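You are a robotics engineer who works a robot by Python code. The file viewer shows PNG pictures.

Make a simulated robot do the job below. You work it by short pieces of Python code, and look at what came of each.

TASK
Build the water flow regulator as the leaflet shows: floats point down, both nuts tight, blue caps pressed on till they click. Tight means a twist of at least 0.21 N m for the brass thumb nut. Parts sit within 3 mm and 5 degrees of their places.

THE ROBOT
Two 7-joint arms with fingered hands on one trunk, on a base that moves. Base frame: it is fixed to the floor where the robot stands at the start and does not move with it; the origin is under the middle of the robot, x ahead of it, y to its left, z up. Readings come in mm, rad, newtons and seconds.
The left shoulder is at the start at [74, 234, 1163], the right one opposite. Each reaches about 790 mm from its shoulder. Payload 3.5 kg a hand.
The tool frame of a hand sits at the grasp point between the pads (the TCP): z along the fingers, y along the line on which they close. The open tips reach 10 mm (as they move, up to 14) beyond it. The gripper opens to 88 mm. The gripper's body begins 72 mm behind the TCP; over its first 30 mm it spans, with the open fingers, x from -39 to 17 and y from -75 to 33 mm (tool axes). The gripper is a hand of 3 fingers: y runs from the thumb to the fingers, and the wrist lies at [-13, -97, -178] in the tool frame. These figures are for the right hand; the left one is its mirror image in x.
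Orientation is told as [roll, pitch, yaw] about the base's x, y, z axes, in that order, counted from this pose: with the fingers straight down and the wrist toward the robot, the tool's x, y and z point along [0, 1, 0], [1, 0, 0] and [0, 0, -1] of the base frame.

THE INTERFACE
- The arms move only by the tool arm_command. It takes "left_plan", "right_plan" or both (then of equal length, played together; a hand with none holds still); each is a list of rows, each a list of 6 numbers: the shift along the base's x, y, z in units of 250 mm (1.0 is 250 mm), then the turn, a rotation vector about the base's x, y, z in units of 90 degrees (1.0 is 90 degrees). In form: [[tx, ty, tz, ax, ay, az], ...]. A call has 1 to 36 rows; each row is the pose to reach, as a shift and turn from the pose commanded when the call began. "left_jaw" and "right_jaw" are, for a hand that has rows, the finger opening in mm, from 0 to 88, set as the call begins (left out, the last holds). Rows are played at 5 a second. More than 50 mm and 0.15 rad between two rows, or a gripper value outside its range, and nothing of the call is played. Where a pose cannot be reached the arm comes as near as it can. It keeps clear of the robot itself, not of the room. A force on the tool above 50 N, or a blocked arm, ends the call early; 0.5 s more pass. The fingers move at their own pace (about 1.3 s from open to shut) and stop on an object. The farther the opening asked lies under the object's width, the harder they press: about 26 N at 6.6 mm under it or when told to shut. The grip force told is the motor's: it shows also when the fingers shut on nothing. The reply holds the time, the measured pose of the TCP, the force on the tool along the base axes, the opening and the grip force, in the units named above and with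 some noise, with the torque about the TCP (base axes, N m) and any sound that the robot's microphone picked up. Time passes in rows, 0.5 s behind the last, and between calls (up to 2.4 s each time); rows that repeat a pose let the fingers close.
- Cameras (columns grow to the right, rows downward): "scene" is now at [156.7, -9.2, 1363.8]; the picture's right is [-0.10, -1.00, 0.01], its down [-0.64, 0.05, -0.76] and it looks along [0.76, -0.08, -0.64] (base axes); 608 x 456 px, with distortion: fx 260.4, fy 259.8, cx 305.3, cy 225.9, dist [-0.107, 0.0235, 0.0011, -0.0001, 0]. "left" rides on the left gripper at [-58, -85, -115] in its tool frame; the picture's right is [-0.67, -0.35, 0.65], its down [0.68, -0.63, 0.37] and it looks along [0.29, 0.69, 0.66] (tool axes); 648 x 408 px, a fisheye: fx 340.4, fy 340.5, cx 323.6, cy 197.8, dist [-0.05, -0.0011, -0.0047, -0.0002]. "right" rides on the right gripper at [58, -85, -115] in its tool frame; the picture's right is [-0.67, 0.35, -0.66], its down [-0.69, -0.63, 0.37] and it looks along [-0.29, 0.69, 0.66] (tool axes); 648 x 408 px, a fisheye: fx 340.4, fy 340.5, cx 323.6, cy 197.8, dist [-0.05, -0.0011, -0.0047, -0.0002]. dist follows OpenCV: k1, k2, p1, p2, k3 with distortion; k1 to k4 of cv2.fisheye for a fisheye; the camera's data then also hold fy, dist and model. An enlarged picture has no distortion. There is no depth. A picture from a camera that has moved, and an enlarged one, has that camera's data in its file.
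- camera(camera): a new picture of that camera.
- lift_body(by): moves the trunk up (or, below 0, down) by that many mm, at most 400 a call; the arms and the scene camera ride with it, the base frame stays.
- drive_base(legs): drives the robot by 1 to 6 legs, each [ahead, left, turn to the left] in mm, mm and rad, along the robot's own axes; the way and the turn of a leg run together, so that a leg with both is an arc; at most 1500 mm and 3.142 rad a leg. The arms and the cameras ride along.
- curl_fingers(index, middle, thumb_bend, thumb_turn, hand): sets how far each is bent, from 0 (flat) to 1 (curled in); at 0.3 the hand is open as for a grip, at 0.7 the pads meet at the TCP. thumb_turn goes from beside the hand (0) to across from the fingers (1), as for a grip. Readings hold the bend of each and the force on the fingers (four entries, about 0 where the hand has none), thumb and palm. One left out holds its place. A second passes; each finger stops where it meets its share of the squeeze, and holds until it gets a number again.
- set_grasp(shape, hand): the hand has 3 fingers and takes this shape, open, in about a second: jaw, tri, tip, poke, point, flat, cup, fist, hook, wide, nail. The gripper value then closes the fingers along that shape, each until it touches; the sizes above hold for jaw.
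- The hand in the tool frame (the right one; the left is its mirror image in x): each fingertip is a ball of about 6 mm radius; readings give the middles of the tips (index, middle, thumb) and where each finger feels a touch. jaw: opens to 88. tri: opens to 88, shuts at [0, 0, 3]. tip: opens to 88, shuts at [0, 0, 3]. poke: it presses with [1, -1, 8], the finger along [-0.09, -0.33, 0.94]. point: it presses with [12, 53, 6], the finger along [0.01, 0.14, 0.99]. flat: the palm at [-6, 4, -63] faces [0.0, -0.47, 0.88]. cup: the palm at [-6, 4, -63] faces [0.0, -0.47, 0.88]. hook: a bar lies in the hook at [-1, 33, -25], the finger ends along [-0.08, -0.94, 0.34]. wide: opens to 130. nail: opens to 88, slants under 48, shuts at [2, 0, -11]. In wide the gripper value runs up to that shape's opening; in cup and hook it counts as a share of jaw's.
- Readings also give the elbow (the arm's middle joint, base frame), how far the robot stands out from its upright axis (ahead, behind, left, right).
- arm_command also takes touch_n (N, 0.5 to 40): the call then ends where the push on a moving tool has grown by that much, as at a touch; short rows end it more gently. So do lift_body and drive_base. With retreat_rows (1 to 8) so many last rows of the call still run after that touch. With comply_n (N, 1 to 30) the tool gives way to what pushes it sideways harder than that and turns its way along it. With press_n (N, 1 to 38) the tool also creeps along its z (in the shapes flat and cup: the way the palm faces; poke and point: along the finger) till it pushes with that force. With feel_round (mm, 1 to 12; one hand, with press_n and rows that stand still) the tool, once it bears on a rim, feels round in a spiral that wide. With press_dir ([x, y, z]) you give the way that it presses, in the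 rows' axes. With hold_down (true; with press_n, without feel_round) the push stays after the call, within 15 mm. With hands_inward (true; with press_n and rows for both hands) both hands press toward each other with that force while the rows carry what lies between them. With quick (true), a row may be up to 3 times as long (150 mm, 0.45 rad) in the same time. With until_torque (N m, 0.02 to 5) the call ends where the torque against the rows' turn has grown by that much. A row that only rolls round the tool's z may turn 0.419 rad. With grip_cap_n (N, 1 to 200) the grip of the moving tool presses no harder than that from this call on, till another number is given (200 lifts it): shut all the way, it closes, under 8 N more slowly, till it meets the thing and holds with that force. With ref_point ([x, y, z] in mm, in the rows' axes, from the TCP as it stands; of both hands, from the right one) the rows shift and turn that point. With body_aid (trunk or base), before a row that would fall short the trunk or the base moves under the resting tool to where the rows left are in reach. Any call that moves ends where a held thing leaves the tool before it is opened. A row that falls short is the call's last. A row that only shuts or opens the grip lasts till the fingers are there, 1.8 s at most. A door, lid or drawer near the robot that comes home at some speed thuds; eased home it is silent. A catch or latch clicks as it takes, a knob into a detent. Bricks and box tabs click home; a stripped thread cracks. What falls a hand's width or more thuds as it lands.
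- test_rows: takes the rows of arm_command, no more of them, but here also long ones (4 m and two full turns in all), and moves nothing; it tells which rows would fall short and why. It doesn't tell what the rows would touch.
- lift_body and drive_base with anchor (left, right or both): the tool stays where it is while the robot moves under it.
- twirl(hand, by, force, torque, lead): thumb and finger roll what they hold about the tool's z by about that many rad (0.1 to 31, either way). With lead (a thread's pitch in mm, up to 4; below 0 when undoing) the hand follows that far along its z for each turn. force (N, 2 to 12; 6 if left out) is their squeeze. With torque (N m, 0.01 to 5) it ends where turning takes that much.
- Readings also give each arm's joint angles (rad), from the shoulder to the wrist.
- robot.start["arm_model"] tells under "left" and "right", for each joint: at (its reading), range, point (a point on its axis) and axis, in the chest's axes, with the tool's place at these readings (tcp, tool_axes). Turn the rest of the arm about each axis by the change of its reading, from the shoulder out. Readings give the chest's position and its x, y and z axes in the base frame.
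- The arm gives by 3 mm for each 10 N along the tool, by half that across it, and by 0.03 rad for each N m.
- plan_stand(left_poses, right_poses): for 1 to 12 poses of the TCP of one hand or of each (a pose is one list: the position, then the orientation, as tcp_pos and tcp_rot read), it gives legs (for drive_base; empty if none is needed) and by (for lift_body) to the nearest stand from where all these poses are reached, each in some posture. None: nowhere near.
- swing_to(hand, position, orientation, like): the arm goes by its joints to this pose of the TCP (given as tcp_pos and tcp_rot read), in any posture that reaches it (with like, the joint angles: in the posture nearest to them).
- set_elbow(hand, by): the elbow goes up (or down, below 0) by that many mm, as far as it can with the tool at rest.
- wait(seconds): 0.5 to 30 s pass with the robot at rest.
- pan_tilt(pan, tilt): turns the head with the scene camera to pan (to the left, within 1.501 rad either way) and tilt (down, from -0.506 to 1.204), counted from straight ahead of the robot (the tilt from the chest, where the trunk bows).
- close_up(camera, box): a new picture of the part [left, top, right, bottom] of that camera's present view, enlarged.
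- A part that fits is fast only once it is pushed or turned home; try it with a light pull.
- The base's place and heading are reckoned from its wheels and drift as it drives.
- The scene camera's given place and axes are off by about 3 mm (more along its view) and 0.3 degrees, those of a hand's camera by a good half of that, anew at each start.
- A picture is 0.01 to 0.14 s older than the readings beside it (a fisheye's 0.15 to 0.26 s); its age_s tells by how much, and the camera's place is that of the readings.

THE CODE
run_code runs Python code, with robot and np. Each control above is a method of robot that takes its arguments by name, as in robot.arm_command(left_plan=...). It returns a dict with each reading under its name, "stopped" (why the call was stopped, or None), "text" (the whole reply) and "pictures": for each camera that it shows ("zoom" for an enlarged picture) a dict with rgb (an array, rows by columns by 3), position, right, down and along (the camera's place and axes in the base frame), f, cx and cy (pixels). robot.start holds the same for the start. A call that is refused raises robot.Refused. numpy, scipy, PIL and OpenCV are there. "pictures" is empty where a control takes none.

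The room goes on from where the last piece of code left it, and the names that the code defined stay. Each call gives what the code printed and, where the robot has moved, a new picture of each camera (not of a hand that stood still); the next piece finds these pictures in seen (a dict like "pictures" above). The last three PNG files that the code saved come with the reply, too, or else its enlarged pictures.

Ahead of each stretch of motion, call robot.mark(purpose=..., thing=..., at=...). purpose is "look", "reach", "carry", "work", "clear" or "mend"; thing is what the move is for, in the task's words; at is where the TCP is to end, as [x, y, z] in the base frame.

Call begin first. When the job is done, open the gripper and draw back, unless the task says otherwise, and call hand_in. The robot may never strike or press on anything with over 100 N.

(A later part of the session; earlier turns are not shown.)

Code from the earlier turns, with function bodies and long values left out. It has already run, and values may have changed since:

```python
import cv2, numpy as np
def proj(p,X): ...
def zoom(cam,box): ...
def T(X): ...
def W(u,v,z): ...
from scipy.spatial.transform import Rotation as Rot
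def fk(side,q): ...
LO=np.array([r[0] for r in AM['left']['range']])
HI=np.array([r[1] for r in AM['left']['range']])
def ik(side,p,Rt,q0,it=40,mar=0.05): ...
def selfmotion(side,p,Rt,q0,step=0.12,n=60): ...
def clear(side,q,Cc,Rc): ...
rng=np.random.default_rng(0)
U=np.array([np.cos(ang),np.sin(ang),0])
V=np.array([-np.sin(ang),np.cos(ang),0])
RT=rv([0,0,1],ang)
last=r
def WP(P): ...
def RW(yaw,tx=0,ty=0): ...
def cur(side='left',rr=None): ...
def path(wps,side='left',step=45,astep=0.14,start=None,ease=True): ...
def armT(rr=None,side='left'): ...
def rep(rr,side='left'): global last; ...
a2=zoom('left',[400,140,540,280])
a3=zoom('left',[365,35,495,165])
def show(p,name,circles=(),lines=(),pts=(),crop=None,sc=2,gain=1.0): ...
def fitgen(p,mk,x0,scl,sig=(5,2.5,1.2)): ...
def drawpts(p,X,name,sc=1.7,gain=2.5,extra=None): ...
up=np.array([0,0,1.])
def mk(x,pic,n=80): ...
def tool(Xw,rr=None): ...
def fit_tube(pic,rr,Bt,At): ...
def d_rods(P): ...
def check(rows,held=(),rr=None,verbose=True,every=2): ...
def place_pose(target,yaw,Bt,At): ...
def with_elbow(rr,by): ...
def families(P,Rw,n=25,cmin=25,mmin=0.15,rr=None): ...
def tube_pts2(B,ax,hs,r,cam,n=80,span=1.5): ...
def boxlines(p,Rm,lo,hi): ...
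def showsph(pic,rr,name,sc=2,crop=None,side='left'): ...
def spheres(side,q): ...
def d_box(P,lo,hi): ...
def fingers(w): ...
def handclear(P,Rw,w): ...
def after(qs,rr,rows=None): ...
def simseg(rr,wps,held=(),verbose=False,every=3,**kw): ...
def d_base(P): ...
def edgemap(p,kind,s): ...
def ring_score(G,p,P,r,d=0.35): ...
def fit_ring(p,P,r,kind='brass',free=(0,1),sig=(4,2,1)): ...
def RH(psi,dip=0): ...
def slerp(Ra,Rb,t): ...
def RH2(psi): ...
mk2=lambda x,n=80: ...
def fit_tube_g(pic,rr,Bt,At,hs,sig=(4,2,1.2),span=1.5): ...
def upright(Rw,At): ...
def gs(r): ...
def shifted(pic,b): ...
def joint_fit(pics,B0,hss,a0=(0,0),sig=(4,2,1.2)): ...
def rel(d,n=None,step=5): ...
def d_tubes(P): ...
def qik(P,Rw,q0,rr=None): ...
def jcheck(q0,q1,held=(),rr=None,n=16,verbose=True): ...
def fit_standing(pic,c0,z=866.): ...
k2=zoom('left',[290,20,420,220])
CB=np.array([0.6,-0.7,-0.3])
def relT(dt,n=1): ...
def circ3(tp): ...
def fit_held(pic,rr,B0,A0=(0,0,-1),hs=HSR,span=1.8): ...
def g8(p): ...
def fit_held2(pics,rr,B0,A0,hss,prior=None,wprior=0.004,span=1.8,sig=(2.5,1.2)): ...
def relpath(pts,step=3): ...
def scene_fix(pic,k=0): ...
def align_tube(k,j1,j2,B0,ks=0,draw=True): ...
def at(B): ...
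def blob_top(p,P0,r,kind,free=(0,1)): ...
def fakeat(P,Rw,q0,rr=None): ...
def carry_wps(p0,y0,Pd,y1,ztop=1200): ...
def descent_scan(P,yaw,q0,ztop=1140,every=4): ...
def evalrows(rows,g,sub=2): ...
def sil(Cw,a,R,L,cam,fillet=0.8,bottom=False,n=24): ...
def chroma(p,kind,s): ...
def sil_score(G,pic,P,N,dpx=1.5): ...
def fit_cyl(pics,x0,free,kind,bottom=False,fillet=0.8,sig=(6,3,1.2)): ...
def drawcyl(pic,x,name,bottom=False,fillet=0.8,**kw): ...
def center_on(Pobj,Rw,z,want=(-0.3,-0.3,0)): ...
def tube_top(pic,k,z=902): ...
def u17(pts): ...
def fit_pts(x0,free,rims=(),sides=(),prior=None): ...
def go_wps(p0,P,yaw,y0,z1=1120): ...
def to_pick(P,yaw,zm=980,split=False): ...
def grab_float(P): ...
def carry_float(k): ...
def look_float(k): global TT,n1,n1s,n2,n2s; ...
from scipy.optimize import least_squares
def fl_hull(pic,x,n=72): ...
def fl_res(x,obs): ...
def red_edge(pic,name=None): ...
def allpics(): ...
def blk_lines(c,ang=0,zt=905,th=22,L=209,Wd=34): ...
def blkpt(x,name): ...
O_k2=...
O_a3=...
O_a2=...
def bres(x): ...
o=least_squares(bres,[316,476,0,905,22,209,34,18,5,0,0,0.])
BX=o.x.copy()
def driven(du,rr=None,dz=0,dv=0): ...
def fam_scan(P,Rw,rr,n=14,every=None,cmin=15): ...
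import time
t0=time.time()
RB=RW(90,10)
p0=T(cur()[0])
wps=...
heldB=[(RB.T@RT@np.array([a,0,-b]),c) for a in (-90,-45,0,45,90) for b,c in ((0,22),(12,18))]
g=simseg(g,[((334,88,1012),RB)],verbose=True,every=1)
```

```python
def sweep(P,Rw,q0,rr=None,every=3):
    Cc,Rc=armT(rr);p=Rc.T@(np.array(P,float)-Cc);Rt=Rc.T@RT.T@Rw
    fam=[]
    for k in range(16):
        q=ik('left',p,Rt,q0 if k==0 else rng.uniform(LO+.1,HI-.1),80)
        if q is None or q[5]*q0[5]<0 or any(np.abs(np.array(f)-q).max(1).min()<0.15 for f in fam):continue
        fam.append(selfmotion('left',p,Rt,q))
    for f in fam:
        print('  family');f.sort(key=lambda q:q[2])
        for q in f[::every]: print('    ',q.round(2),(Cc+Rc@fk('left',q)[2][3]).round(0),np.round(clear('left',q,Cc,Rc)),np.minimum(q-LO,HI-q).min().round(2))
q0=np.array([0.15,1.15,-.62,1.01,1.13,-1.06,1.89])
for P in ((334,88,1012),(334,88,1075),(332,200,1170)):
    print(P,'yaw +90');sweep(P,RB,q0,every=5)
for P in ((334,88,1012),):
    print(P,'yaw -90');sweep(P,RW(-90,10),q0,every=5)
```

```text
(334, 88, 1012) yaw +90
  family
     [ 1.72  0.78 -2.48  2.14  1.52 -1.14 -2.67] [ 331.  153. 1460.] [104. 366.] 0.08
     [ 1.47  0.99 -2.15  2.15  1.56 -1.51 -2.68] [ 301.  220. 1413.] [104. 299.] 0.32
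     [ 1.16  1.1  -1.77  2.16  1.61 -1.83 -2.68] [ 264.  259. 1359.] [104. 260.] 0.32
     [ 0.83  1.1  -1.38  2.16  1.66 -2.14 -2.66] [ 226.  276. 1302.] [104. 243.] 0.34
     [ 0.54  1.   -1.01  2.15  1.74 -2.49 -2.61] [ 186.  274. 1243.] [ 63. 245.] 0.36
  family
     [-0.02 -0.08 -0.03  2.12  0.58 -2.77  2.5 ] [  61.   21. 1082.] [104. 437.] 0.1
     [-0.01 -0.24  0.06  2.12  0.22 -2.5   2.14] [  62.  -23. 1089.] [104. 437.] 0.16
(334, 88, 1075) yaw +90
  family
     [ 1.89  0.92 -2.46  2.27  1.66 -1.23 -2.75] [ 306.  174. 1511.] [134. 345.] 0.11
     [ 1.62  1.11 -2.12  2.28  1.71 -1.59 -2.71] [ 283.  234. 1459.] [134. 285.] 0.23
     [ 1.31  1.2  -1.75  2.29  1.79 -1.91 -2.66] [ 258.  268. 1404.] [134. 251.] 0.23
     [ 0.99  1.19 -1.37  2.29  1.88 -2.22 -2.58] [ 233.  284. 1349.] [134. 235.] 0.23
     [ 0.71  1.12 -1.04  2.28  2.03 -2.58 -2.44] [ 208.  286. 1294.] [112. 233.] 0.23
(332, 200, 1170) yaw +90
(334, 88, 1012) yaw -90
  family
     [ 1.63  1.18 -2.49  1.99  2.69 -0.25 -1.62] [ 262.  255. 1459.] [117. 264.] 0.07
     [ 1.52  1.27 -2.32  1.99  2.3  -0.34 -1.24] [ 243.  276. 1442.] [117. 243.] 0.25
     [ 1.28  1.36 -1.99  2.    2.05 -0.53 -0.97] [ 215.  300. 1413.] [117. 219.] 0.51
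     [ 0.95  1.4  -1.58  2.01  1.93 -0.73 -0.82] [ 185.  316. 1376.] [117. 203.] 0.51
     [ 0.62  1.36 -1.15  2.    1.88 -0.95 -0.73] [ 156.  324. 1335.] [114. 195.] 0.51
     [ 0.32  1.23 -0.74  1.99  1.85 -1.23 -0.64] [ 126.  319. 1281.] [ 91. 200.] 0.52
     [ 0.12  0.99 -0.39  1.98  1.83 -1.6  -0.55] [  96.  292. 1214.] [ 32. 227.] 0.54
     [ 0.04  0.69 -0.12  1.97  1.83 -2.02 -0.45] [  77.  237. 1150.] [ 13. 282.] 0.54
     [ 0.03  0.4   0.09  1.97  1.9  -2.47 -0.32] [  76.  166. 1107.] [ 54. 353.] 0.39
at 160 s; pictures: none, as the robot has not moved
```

```python
for P in ((320,474,1060),(320,476,980)):
    print(P);sweep(P,RB,q0,every=4)
RP=RW(-90,10)
g=fakeat((320,476,1020),RB,[0.3,1.55,-1.0,1.41,1.4,-1.0,2.03])
g=simseg(g,[((320,468,1110),RB),((326,430,1185),RW(60,10)),((345,330,1200),RW(0,10)),((350,215,1195),RW(-60,10)),((337,120,1150),RW(-88,10)),((334,88,1085),RP)],held=heldB,verbose=True,every=2)
g=simseg(g,[((334,88,1012),RP)],verbose=True,every=1)
```

```text
(320, 474, 1060)
  family
     [ 1.54  1.68 -2.47  1.5   1.59 -0.79  2.07] [ 131.  328. 1463.] [99. 51.] 0.1
     [ 1.26  1.73 -2.1   1.51  1.56 -0.89  2.07] [ 114.  335. 1450.] [99. 51.] 0.47
     [ 0.96  1.76 -1.73  1.52  1.55 -0.96  2.07] [ 102.  339. 1440.] [99. 51.] 0.81
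     [ 0.65  1.75 -1.37  1.52  1.55 -1.03  2.07] [  91.  342. 1429.] [99. 51.] 0.81
     [ 0.35  1.73 -1.    1.51  1.54 -1.1   2.07] [  81.  345. 1416.] [99. 51.] 0.83
     [ 0.07  1.67 -0.63  1.49  1.51 -1.21  2.06] [  67.  348. 1397.] [99. 51.] 0.9
     [-0.13  1.53 -0.27  1.48  1.45 -1.38  2.04] [  48.  348. 1361.] [99. 51.] 0.96
     [-0.18  1.31  0.04  1.48  1.34 -1.63  1.99] [  33.  339. 1303.] [99. 51.] 0.97
     [-0.12  1.05  0.29  1.48  1.18 -1.87  1.89] [  37.  313. 1238.] [57. 51.] 0.99
     [ 0.    0.8   0.53  1.49  0.97 -2.04  1.73] [  63.  274. 1184.] [ 8. 51.] 0.82
     [ 0.15  0.61  0.74  1.5   0.71 -2.1   1.51] [ 103.  233. 1153.] [11. 51.] 0.76
     [ 0.31  0.46  0.95  1.51  0.44 -2.06  1.26] [ 148.  197. 1143.] [20. 51.] 0.81
     [ 0.47  0.36  1.15  1.51  0.16 -1.95  1.  ] [ 192.  167. 1149.] [32. 51.] 0.77
     [ 0.64  0.3   1.36  1.52 -0.1  -1.8   0.76] [ 234.  144. 1169.] [47. 51.] 0.71
     [ 0.83  0.29  1.58  1.52 -0.36 -1.61  0.53] [ 273.  129. 1201.] [64. 51.] 0.69
     [ 1.01  0.31  1.8   1.52 -0.6  -1.4   0.31] [ 305.  122. 1243.] [82. 51.] 0.71
     [ 1.19  0.38  2.01  1.51 -0.83 -1.17  0.12] [ 328.  126. 1293.] [99. 51.] 0.55
     [ 1.36  0.49  2.22  1.51 -1.06 -0.92 -0.05] [ 338.  140. 1346.] [99. 51.] 0.34
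     [ 1.51  0.63  2.42  1.5  -1.31 -0.66 -0.18] [ 333.  164. 1398.] [99. 51.] 0.14
(320, 476, 980)
  family
     [ 1.25  1.45 -2.43  1.32  1.57 -0.54  2.13] [ 181.  318. 1412.] [66. 49.] 0.14
     [ 1.02  1.53 -2.05  1.33  1.5  -0.7   2.13] [ 152.  330. 1400.] [66. 49.] 0.52
     [ 0.76  1.56 -1.67  1.34  1.46 -0.82  2.11] [ 130.  337. 1385.] [66. 49.] 0.89
     [ 0.49  1.55 -1.29  1.33  1.42 -0.93  2.09] [ 110.  342. 1369.] [66. 49.] 0.91
     [ 0.24  1.5  -0.91  1.33  1.37 -1.06  2.06] [  90.  343. 1347.] [66. 49.] 0.94
     [ 0.04  1.39 -0.53  1.31  1.29 -1.22  2.01] [  68.  340. 1315.] [66. 49.] 0.99
     [-0.07  1.21 -0.18  1.31  1.17 -1.41  1.93] [  51.  327. 1270.] [66. 49.] 1.07
     [-0.08  0.98  0.14  1.31  1.   -1.59  1.8 ] [  46.  300. 1217.] [35. 49.] 1.08
     [-0.01  0.76  0.42  1.31  0.79 -1.72  1.63] [  62.  262. 1171.] [-1. 49.] 1.14
     [ 0.11  0.56  0.68  1.32  0.55 -1.76  1.41] [  93.  222. 1142.] [-15.  49.] 0.97
     [ 0.26  0.42  0.93  1.33  0.29 -1.73  1.17] [ 134.  186. 1131.] [-15.  49.] 0.82
     [ 0.42  0.32  1.19  1.33  0.03 -1.63  0.94] [ 177.  158. 1136.] [-10.  49.] 0.72
     [ 0.59  0.27  1.44  1.34 -0.21 -1.5   0.7 ] [ 220.  138. 1155.] [-0. 49.] 0.67
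     [ 0.77  0.27  1.69  1.34 -0.45 -1.33  0.48] [ 259.  129. 1185.] [11. 49.] 0.67
     [ 0.95  0.32  1.95  1.33 -0.68 -1.14  0.27] [ 291.  130. 1225.] [26. 49.] 0.62
     [ 1.11  0.41  2.19  1.33 -0.9  -0.92  0.08] [ 313.  141. 1270.] [40. 49.] 0.37
     [ 1.25  0.54  2.43  1.32 -1.14 -0.69 -0.09] [ 321.  163. 1316.] [54. 49.] 0.14
0 [ 320.  475. 1042.] elb [  83.  346. 1402.] [ 0.32  1.68 -0.98  1.47  1.5  -1.09  2.07] leaf,wall,rod,held [ 88.  50. 322. 140.] lim 0.88
2 [ 320.  464. 1128.] elb [  65.  337. 1464.] [ 0.36  1.9  -0.94  1.63  1.67 -1.17  2.03] leaf,wall,rod,held [122.  62. 338. 126.] lim 0.67
4 [ 323.  445. 1170.] elb [  50.  325. 1503.] [ 0.37  2.04 -0.94  1.74  1.72 -1.03  1.73] leaf,wall,rod,held [129.  81. 338.  94.] lim 0.53
6 [ 327.  426. 1186.] elb [  40.  316. 1522.] [ 0.4   2.11 -0.97  1.81  1.74 -0.87  1.42] leaf,wall,rod,held [129. 104. 338.  65.] lim 0.45
8 [ 332.  402. 1193.] elb [  34.  312. 1529.] [ 0.44  2.15 -1.    1.87  1.79 -0.75  1.1 ] leaf,wall,rod,held [123. 132. 338.  44.] lim 0.42
10 [ 338.  376. 1197.] elb [  29.  311. 1531.] [ 0.5   2.16 -1.04  1.91  1.89 -0.68  0.76] leaf,wall,rod,held [117. 163. 331.  40.] lim 0.41
12 [ 343.  349. 1199.] elb [  27.  313. 1527.] [ 0.58  2.15 -1.07  1.94  2.03 -0.66  0.4 ] leaf,wall,rod,held [105. 181. 315.  42.] lim 0.41
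14 [ 346.  321. 1200.] elb [  27.  316. 1521.] [ 0.66  2.13 -1.11  1.96  2.18 -0.69  0.06] leaf,wall,rod,held [ 94. 191. 285.  46.] lim 0.44
16 [ 347.  295. 1199.] elb [  31.  320. 1513.] [ 0.72  2.1  -1.14  1.97  2.32 -0.76 -0.23] leaf,wall,rod,held [ 93. 199. 259.  43.] lim 0.47
18 [ 349.  267. 1198.] elb [  40.  325. 1503.] [ 0.77  2.05 -1.14  1.98  2.41 -0.86 -0.46] leaf,wall,rod,held [104. 194. 234.  41.] lim 0.45
20 [ 350.  235. 1196.] elb [  54.  330. 1492.] [ 0.81  1.98 -1.11  2.    2.46 -0.97 -0.62] leaf,wall,rod,held [110. 189. 210.  41.] lim 0.4
22 [ 349.  196. 1191.] elb [  73.  334. 1476.] [ 0.84  1.9  -1.08  2.04  2.47 -1.08 -0.71] leaf,wall,rod,held [124. 185. 188.  71.] lim 0.39
24 [ 341.  148. 1170.] elb [ 102.  337. 1452.] [ 0.85  1.77 -1.08  2.11  2.39 -1.14 -0.76] leaf,wall,rod,held [144. 182. 162. 103.] lim 0.4
26 [ 334.   96. 1105.] elb [ 143.  333. 1402.] [ 0.8   1.56 -1.14  2.15  2.12 -1.05 -0.68] leaf,wall,rod,held [157. 186. 114.  29.] lim 0.36
27 [ 334.   88. 1085.] elb [ 150.  331. 1388.] [ 0.78  1.51 -1.16  2.13  2.04 -1.02 -0.67] leaf,wall,rod,held [153. 188. 103.   8.] lim 0.38
rows 28 worst leaf,wall,rod/held,limit [87.95 50.32  7.91  0.36]
0 [ 334.   88. 1048.] elb [ 156.  328. 1365.] [ 0.72  1.45 -1.19  2.08  1.96 -0.96 -0.7 ] leaf,wall,rod,held [134. 191.  84.  65.] lim 0.44
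1 [ 334.   88. 1012.] elb [ 161.  323. 1342.] [ 0.67  1.37 -1.22  2.    1.89 -0.92 -0.74] leaf,wall,rod,held [116. 196.  74.  65.] lim 0.51
rows 2 worst leaf,wall,rod/held,limit [115.64 191.12  64.76   0.44]
at 160 s; pictures: none, as the robot has not moved
```

```python
robot.mark(purpose='reach',thing='top block',at=list(W(320,476,893)))
p0=T(cur()[0])
wps=[(p0+[-3,6,45],RW(-58)),((362,175,1165),RW(-40,2)),((346,300,1200),RW(8,5)),((326,420,1165),RW(62,8)),((320,470,1085),RW(87,10)),((320,476,1010),RB)]
rows=path(wps);qs=check(rows,every=3)
r=rep(robot.arm_command(left_plan=rows))
r=rep(robot.set_grasp(shape='jaw',hand='left'));gs(r)
b0=robot.camera(camera='left')['pictures']['left']
```

```text
0 [ 373.   91. 1075.] elb [ 100.  336. 1315.] [ 0.22  1.36 -0.55  2.08  1.77 -0.92 -0.26] leaf,wall,rod,held [123. 183.  64.  35.] lim 0.43
3 [ 362.  171. 1164.] elb [  63.  334. 1475.] [-0.09  1.92 -0.28  2.14  2.12 -0.58 -0.3 ] leaf,wall,rod,held [123. 185. 158. 112.] lim 0.37
6 [ 354.  240. 1190.] elb [  59.  289. 1563.] [ 0.01  2.26 -0.58  2.14  2.43 -0.28 -0.4 ] leaf,wall,rod,held [105. 230. 219.  68.] lim 0.3
9 [ 346.  294. 1201.] elb [  76.  254. 1599.] [-0.12  2.44 -0.62  2.1   2.54 -0.12 -0.2 ] leaf,wall,rod,held [ 97. 231. 272.  52.] lim 0.12
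12 [ 340.  335. 1199.] elb [ 103.  234. 1610.] [-0.29  2.54 -0.61  2.05  2.66 -0.04 -0.05] leaf,wall,rod,held [103. 206. 299.  56.] lim 0.02
15 [ 340.  335. 1199.] elb [ 103.  234. 1610.] [-0.29  2.54 -0.61  2.05  2.66 -0.04 -0.05] leaf,wall,rod,held [103. 206. 299.  56.] lim 0.02
18 [ 340.  335. 1199.] elb [ 103.  234. 1610.] [-0.29  2.54 -0.61  2.05  2.66 -0.04 -0.05] leaf,wall,rod,held [103. 206. 299.  56.] lim 0.02
21 [ 340.  335. 1199.] elb [ 103.  234. 1610.] [-0.29  2.54 -0.61  2.05  2.66 -0.04 -0.05] leaf,wall,rod,held [103. 206. 299.  56.] lim 0.02
22 [ 340.  335. 1199.] elb [ 103.  234. 1610.] [-0.29  2.54 -0.61  2.05  2.66 -0.04 -0.05] leaf,wall,rod,held [103. 206. 299.  56.] lim 0.02
rows 23 worst leaf,wall,rod/held,limit [ 97.12 172.27  34.9    0.02]
t 166.2 stop: None | TCP [ 320.9  476.5 1007.5] rpy [-0.1 10.1 89.8] | F [-0.8 -0.4 -0.3] Tq [0.009 0.005 0.   ] | w 31.8 g 0.1
   elbow [  55.  339. 1317.] q [-0.075, 1.367, -0.288, 1.381, 1.3, -1.361, 1.997] clear(leaf,wall) [74. 50.] chest [  -0.7 -193.  1381.9]
    ["left joints allow a turn about the tool's z of: [0.873, -1.222]"]
t 167.1 stop: None | TCP [ 320.9  476.7 1007.5] rpy [-0.1 10.1 89.8] | F [ 0.3  0.3 -0.5] Tq [ 0.014 -0.003  0.02 ] | w 78.1 g 0.2
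   elbow [  55.  339. 1317.] q [-0.077, 1.367, -0.286, 1.382, 1.3, -1.361, 1.997] clear(leaf,wall) [74. 49.] chest [  -0.6 -192.7 1381.9]
   tips [[-5.0, 48.2, 2.0], [8.3, 44.1, 3.9], [0.4, -49.4, 2.9]] F [0.0, 0.1, 0.1, 0.1, 0.1, 0.1] touch None
at 167 s; pictures: scene, left
```

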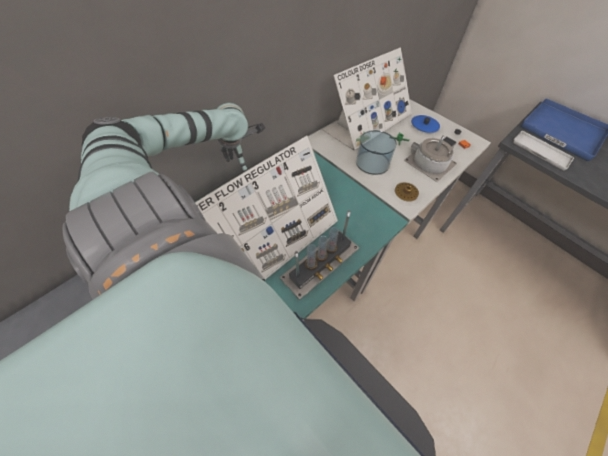

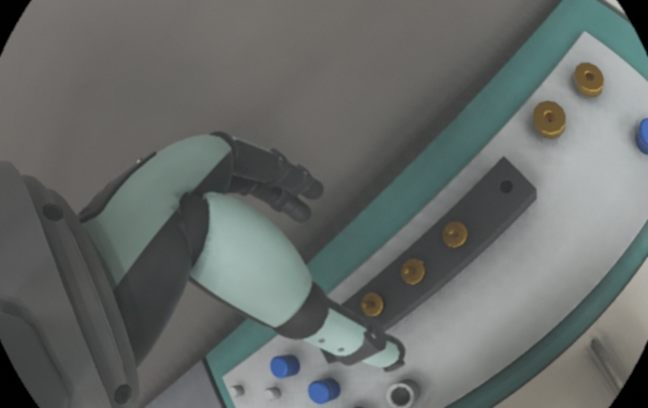

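```python
b1=zoom('left',[345,140,555,350]);show(b1,'o1',sc=2,gain=1.4)
b2=zoom('left',[515,45,648,178]);show(b2,'o2',sc=2,gain=1.2)
b3=zoom('left',[255,318,345,408])
print(T(b1['position']))
```

```text
[ 380.19   410.741 1137.   ]
at 167 s; pictures: o1.png, o2.png
```

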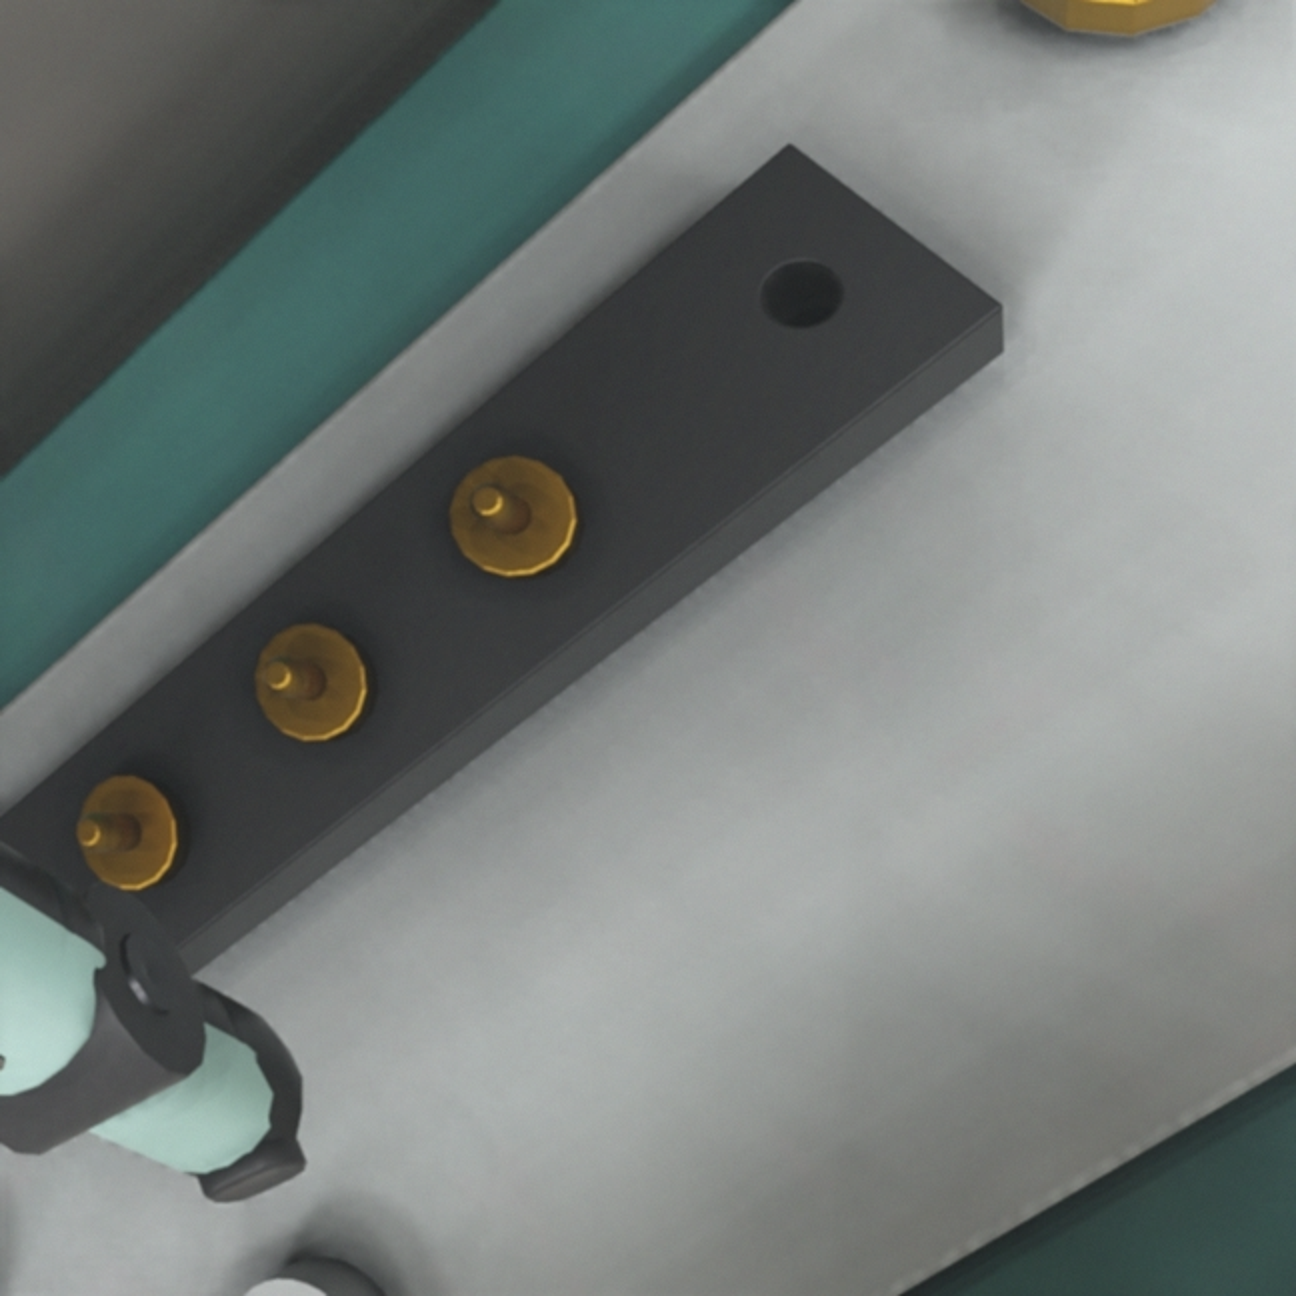

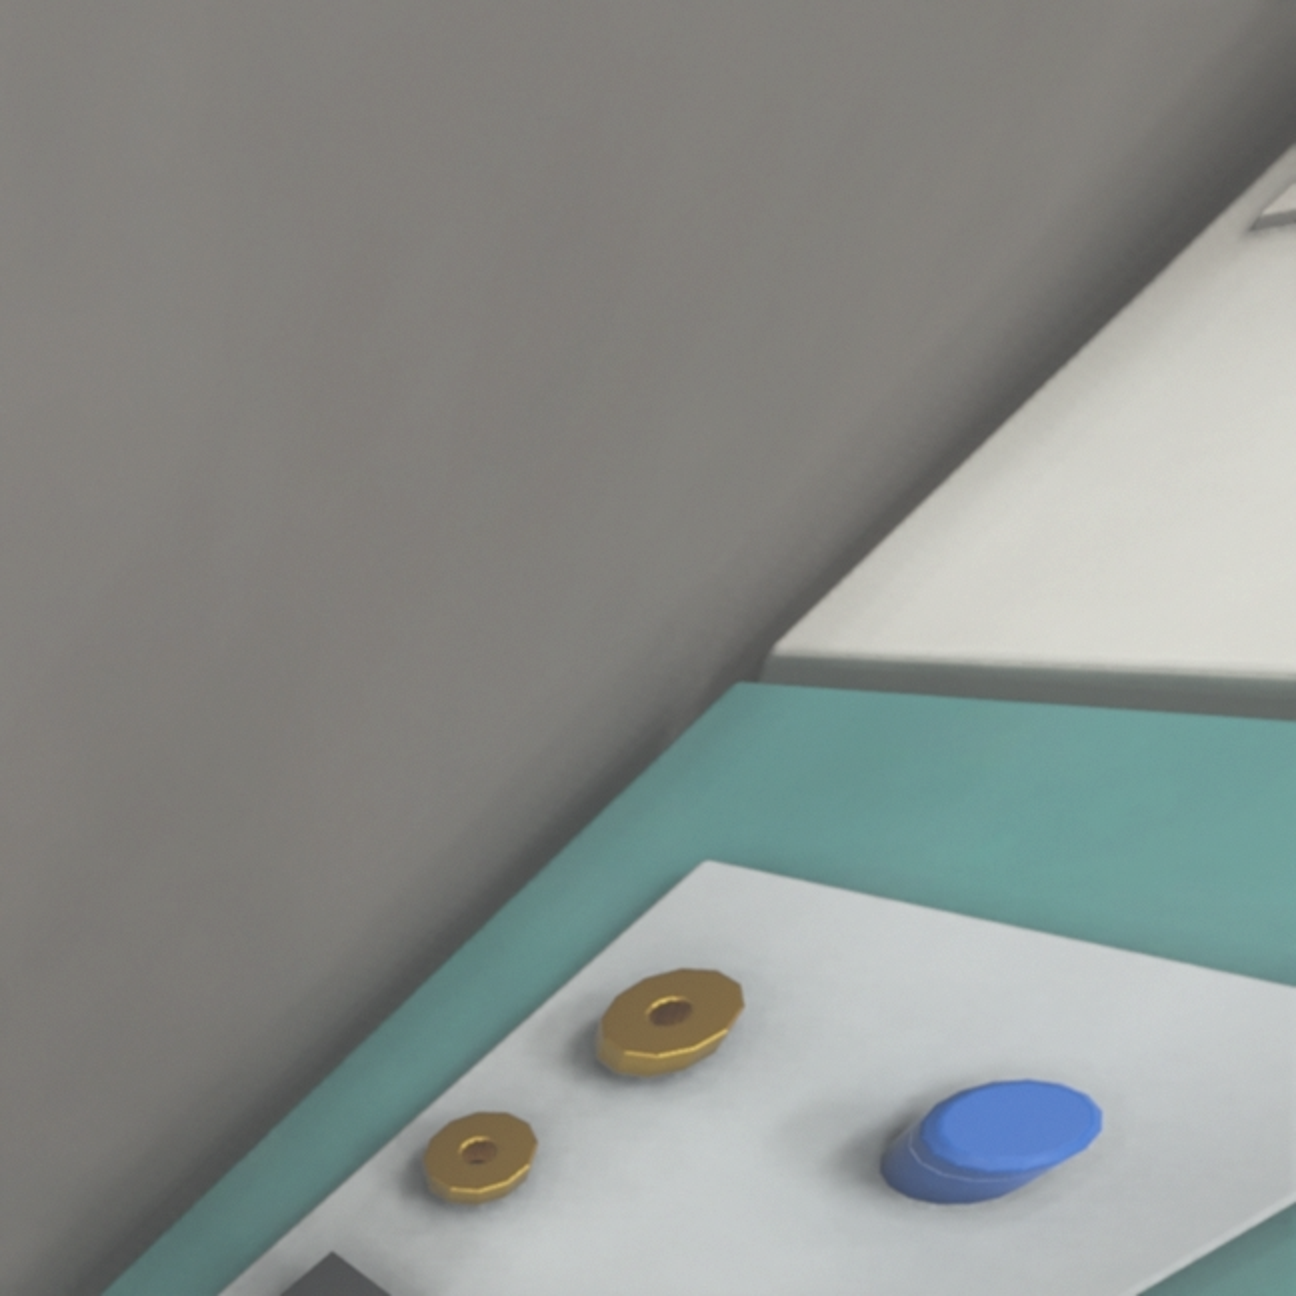

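```python
O_b1={'c++t':(790,143),'c+-t':(1002,305),'c+-b':(1004,351),'h+':(802,293),'s2':(487,500),'s1':(278,677),'s0':(89,833),'k2':(513,516),'k1':(311,682),'k0':(127,832)}
def bres2(x):
    out=[]
    for pic,Ob,sh in ((b1,O_b1,np.zeros(3)),(k2,O_k2,x[12:15]),(a3,O_a3,x[9:12]),(a2,O_a2,x[9:12])):
        for n,q in Ob.items():
            X=blkpt(x,n)+sh;out+=list((np.atleast_2d(proj(pic,X))[0]-((np.array(q)+.5)/2-.5))*np.linalg.norm(X-pic['position'])/pic['f'])
    return np.r_[out,x[9:15]*0.1]
o=least_squares(bres2,np.r_[BX,0,0,0]);print(o.x.round(3),o.fun.std().round(2),np.abs(o.fun).max().round(2));BX=o.x.copy()
print('in tool',tool(W(BX[0],BX[1],BX[3]-12)))
b4=zoom('left',[520,90,580,150]);b5=zoom('left',[560,50,620,110]);show(b4,'o1',sc=1.3);show(b5,'o2',sc=1.3)
```

```text
[321.374 477.439  -0.009 903.679  23.618 208.999  35.09   18.68    5.874
   0.851   0.579  -5.734  -0.876  -1.73    0.249] 0.23 0.68
in tool [ -0.25   20.962 113.911]
at 167 s; pictures: o1.png, o2.png
```

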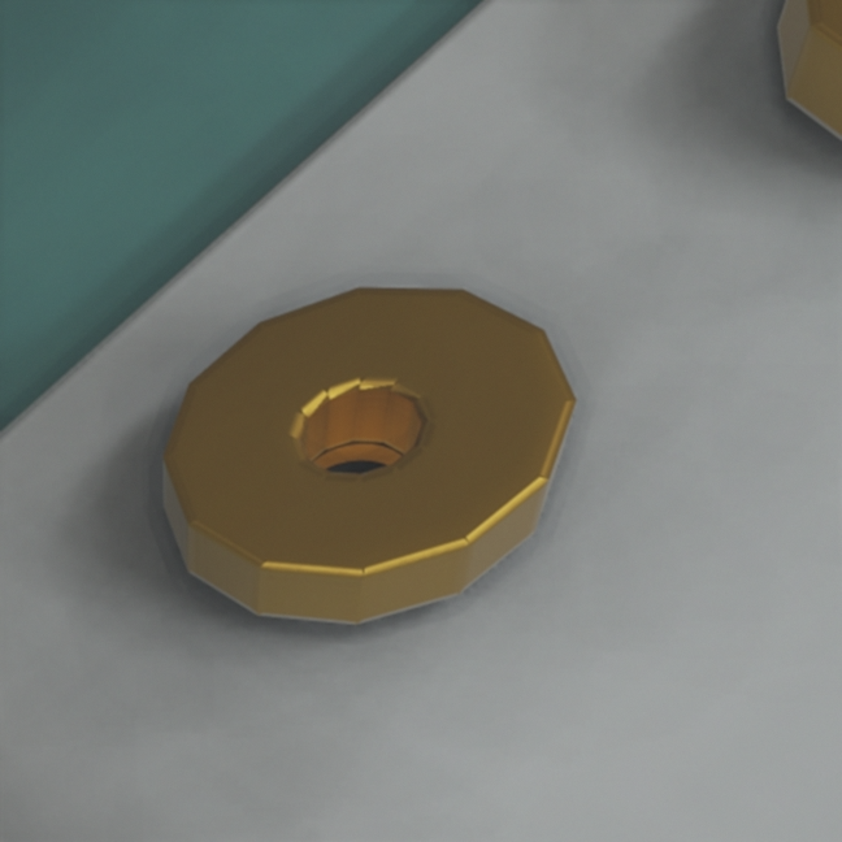

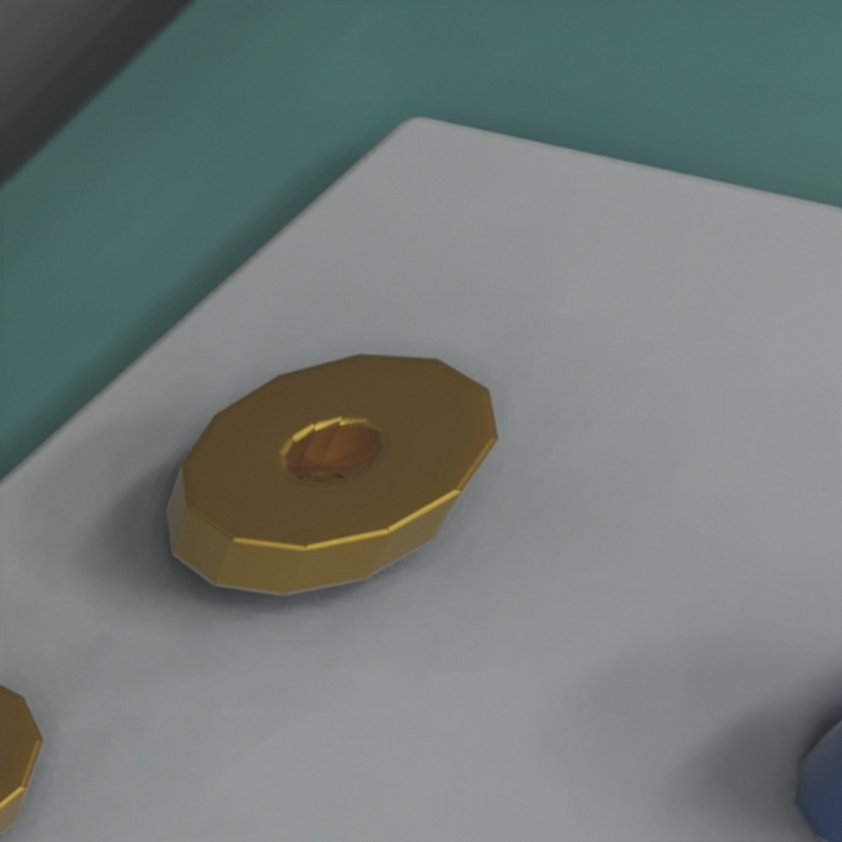

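```python
RB=RW(89.5,10)
wp=[((321.3,476.8,894),RB)]
qs=check(path(wp,step=25),every=1)
for by in (50,80):
    g=with_elbow(last,by);print(by);check(path(wp,step=25),rr=g,every=5)
```

```text
0 [320. 476. 997.] elb [  53.  339. 1303.] [-0.06  1.34 -0.3   1.36  1.27 -1.35  1.99] leaf,wall,rod,held [ 71.  49. 308. 138.] lim 1.02
1 [320. 476. 974.] elb [  57.  334. 1287.] [-0.03  1.28 -0.33  1.3   1.22 -1.31  1.96] leaf,wall,rod,held [ 64.  49. 298. 134.] lim 1.04
2 [320. 476. 952.] elb [  63.  328. 1271.] [-0.    1.23 -0.36  1.23  1.16 -1.27  1.94] leaf,wall,rod,held [ 56.  49. 286. 130.] lim 1.07
3 [320. 476. 929.] elb [  70.  321. 1255.] [ 0.03  1.17 -0.38  1.16  1.11 -1.22  1.9 ] leaf,wall,rod,held [ 42.  49. 274. 125.] lim 1.1
4 [320. 476. 906.] elb [  78.  312. 1241.] [ 0.06  1.11 -0.41  1.07  1.07 -1.17  1.86] leaf,wall,rod,held [ 27.  49. 261. 121.] lim 1.04
5 [320. 476. 895.] elb [  83.  307. 1233.] [ 0.08  1.08 -0.42  1.02  1.04 -1.14  1.84] leaf,wall,rod,held [ 20.  49. 255. 119.] lim 0.99
rows 6 worst leaf,wall,rod/held,limit [ 19.65  49.32 118.83   0.99]
50
0 [320. 476. 997.] elb [  80.  346. 1353.] [ 0.17  1.53 -0.79  1.37  1.39 -1.11  2.06] leaf,wall,rod,held [ 71.  49. 308. 138.] lim 0.95
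5 [320. 476. 895.] elb [ 104.  321. 1269.] [ 0.23  1.22 -0.85  1.03  1.21 -0.97  1.95] leaf,wall,rod,held [ 34.  49. 267. 119.] lim 1.0
rows 6 worst leaf,wall,rod/held,limit [ 33.68  49.31 118.84   0.95]
80
0 [320. 476. 997.] elb [ 105.  344. 1383.] [ 0.51  1.6  -1.3   1.38  1.44 -0.95  2.09] leaf,wall,rod,held [ 71.  49. 308. 139.] lim 0.91
5 [320. 476. 895.] elb [ 133.  324. 1298.] [ 0.46  1.3  -1.33  1.04  1.34 -0.79  2.02] leaf,wall,rod,held [ 39.  49. 273. 119.] lim 0.98
rows 6 worst leaf,wall,rod/held,limit [ 39.01  49.18 119.     0.91]
at 167 s; pictures: none, as the robot has not moved
```

```python
rep(robot.set_elbow(hand='left',by=60))
rows=path(wp,step=25);qs=check(rows,verbose=False)
r=rep(robot.arm_command(left_plan=rows,left_jaw=58));gs(r)
b6=robot.camera(camera='left')['pictures']['left']
```

```text
t 168.4 stop: None | TCP [ 322.   475.9 1006.9] rpy [-0.1 10.1 89.8] | F [-0.   0.4 -0.4] Tq [-0.027  0.007  0.02 ] | w 85.8 g 0.0
   elbow [  78.  345. 1366.] q [0.178, 1.562, -0.803, 1.395, 1.414, -1.114, 2.054] clear(leaf,wall) [75. 49.] chest [  -0.5 -192.8 1382. ]
rows 6 worst leaf,wall,rod/held,limit [ 35.38  47.95 120.32   0.95]
t 170.1 stop: None | TCP [321.2 478.1 895.3] rpy [-0.  10.  89.7] | F [0.6 0.7 0. ] Tq [-0.012 -0.019 -0.01 ] | w 57.4 g 0.1
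   elbow [ 103.  318. 1272.] q [0.225, 1.23, -0.848, 1.028, 1.218, -0.969, 1.941] clear(leaf,wall) [36. 47.] chest [  -0.3 -192.7 1382. ]
    ["left joints allow a turn about the tool's z of: [0.524, -0.698]"]
   tips [[-4.9, 34.7, 3.4], [9.5, 35.4, 3.0], [0.0, -36.3, 1.9]] F [0.1, 0.0, 0.0, 0.0, 0.0, 0.1] touch None
at 170 s; pictures: scene, left
```

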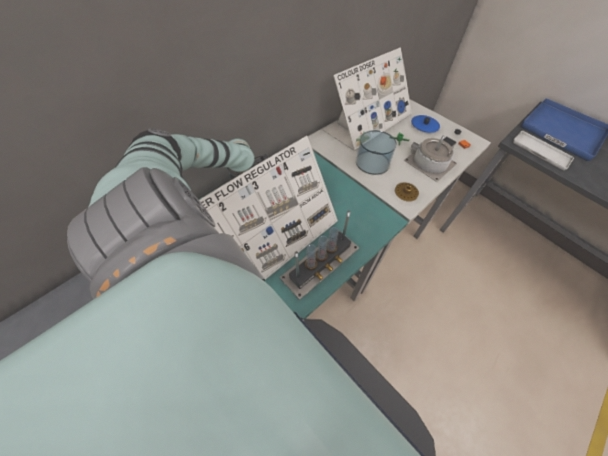

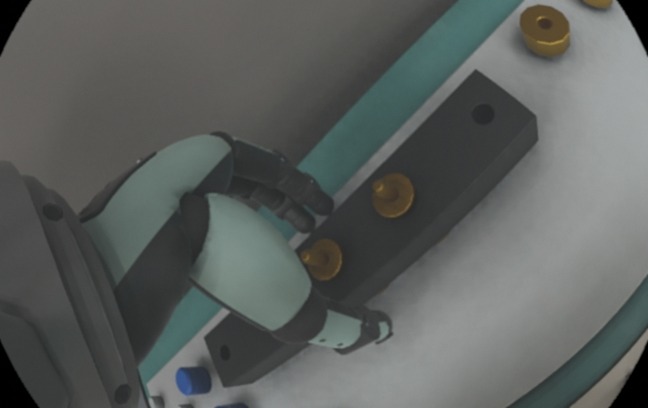

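```python
BOXA=[440,55,550,165];BOXB=[190,310,280,400];BOXC=[290,165,420,295]
def blk_pics():
    return [zoom('left',b) for b in (BOXA,BOXB,BOXC)]
BN=['c++t','c+-t','c--t','c-+t','c++b','c+-b','c--b','c-+b','h+','h-','s0','s1','s2','k0','k1','k2']
pa,pb,pc=blk_pics()
for p,nm in ((pa,'o1'),(pb,'o2'),(pc,'o3')):
    show(p,nm,sc=1.5,gain=2.0,pts=[T(blkpt(BX,n)) for n in BN])
```

```text
at 170 s; pictures: o1.png, o2.png, o3.png
```

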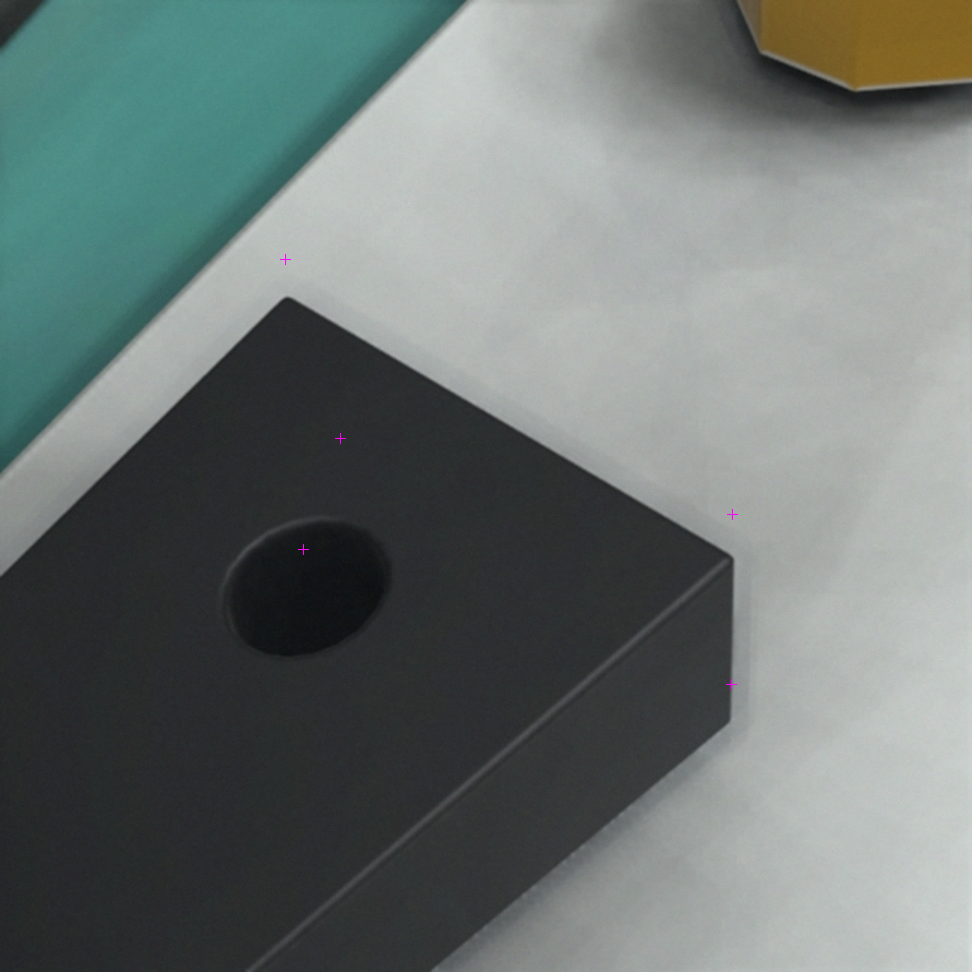

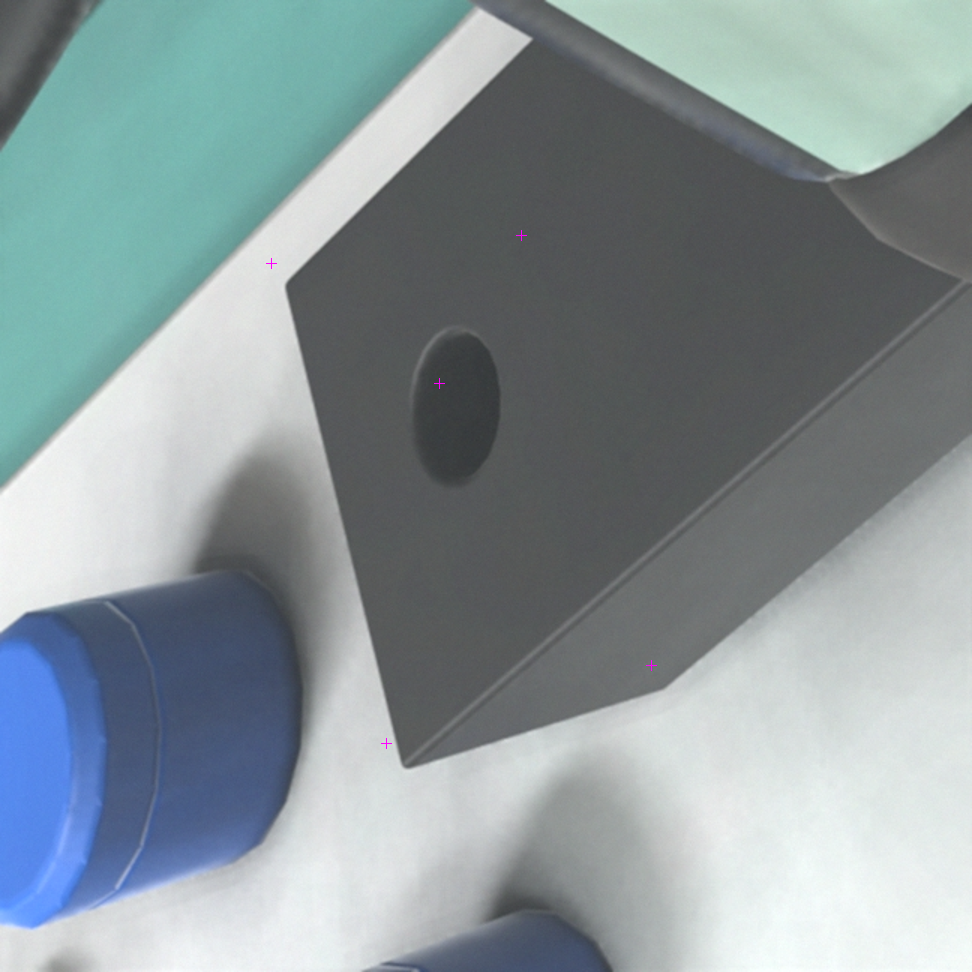

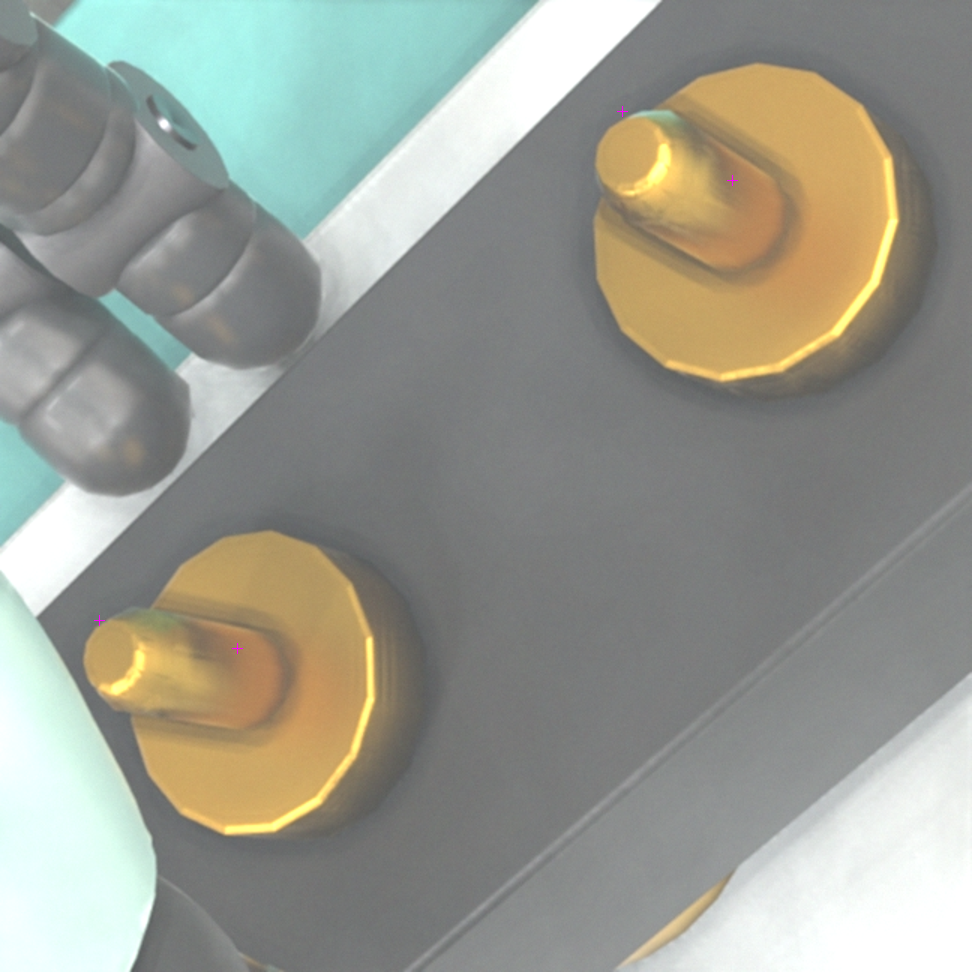

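```python
def bm(name,dm):
    th,L,Wd,hs,hc=dm;k=name[0]
    if k=='c': s=name[1:];return np.array([L/2*(1 if s[0]=='+' else -1),Wd/2*(1 if s[1]=='+' else -1),0 if s[2]=='t' else -th])
    if k=='h': return np.array([90*(1 if name[1]=='+' else -1),0,0 if len(name)==2 else -th])
    return np.array([40*(int(name[1])-1),0,hs if k=='s' else hc])
def bworld(x,name,dm): return WP(x[:3]+Rot.from_rotvec(x[3:6]).as_matrix()@bm(name,dm))
def fit_blk(obs,x0,dm=None,sc=1.5):
    def f(y):
        d=y[6:] if dm is None else dm;out=[]
        for pic,Ob in obs:
            for n,q in Ob.items():
                X=bworld(y,n,d);out+=list((np.atleast_2d(proj(pic,X))[0]-((np.array(q)+.5)/sc-.5))*np.linalg.norm(X-pic['position'])/pic['f'])
        return np.array(out)
    o=least_squares(f,np.r_[x0,BX[4:9]] if dm is None else np.array(x0,float),x_scale='jac')
    print('pos',o.x[:3].round(2),'rot deg',np.degrees(o.x[3:6]).round(2),'dims',o.x[6:].round(2),'rms',o.fun.std().round(2),'max',np.abs(o.fun).max().round(2));return o.x
OA={'c++t':(287,295),'c+-t':(735,557),'c+-b':(731,722),'h+':(306,586)}
OB={'c-+t':(285,285),'c--t':(404,770),'c--b':(665,688),'h-':(456,406)}
OC={'s2':(630,156),'s1':(111,654),'k2':(746,222),'k1':(253,683)}
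xb=fit_blk([(pa,OA),(pb,OB),(pc,OC)],[321,477,903,0,0,0]);DM=xb[6:]
print('top centre in tool',tool(WP(xb[:3]))+CB, 'mid',tool(WP(xb[:3]-[0,0,12]))+CB)
```

```text
pos [320.08 476.27 901.73] rot deg [ 0.15  0.07 -0.47] dims [ 23.72 209.27  35.47  19.21   5.63] rms 0.07 max 0.14
top centre in tool [ 1.737 -3.645 -6.314] mid [ 1.737 -1.567  5.505]
at 170 s; pictures: none, as the robot has not moved
```

```python
r=rep(robot.arm_command(left_plan=rel((-1.0,-2.0,-3.2),1)*5,left_jaw=0,grip_cap_n=18));gs(r)
pa,pb,pc=blk_pics()
for p,nm in ((pa,'o1'),(pb,'o2'),(pc,'o3')):
    show(p,nm,sc=1.5,gain=2.0,pts=[T(bworld(xb,n,DM)) for n in BN])
```

```text
t 171.5 stop: None | TCP [320.8 477.3 891.8] rpy [-0.  10.  89.7] | F [ 0.3 -0.9  0. ] Tq [0.045 0.004 0.   ] | w 33.7 g 16.8
   elbow [ 105.  320. 1268.] q [0.225, 1.223, -0.85, 1.021, 1.211, -0.963, 1.943] clear(leaf,wall) [34. 48.] chest [  -0.3 -192.8 1381.9]
    ["left joints allow a turn about the tool's z of: [0.524, -0.698]"]
   tips [[-4.8, 22.7, 3.0], [9.2, 21.8, 3.2], [0.1, -22.9, 1.5]] F [3.7, 2.1, 0.0, 0.0, 5.5, 0.0] touch [[-5.4, 17.6, 3.7], [9.0, 17.4, 4.2], [0.4, -18.7, 2.8]]
at 171 s; pictures: scene, left, o1.png, o2.png, o3.png
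```

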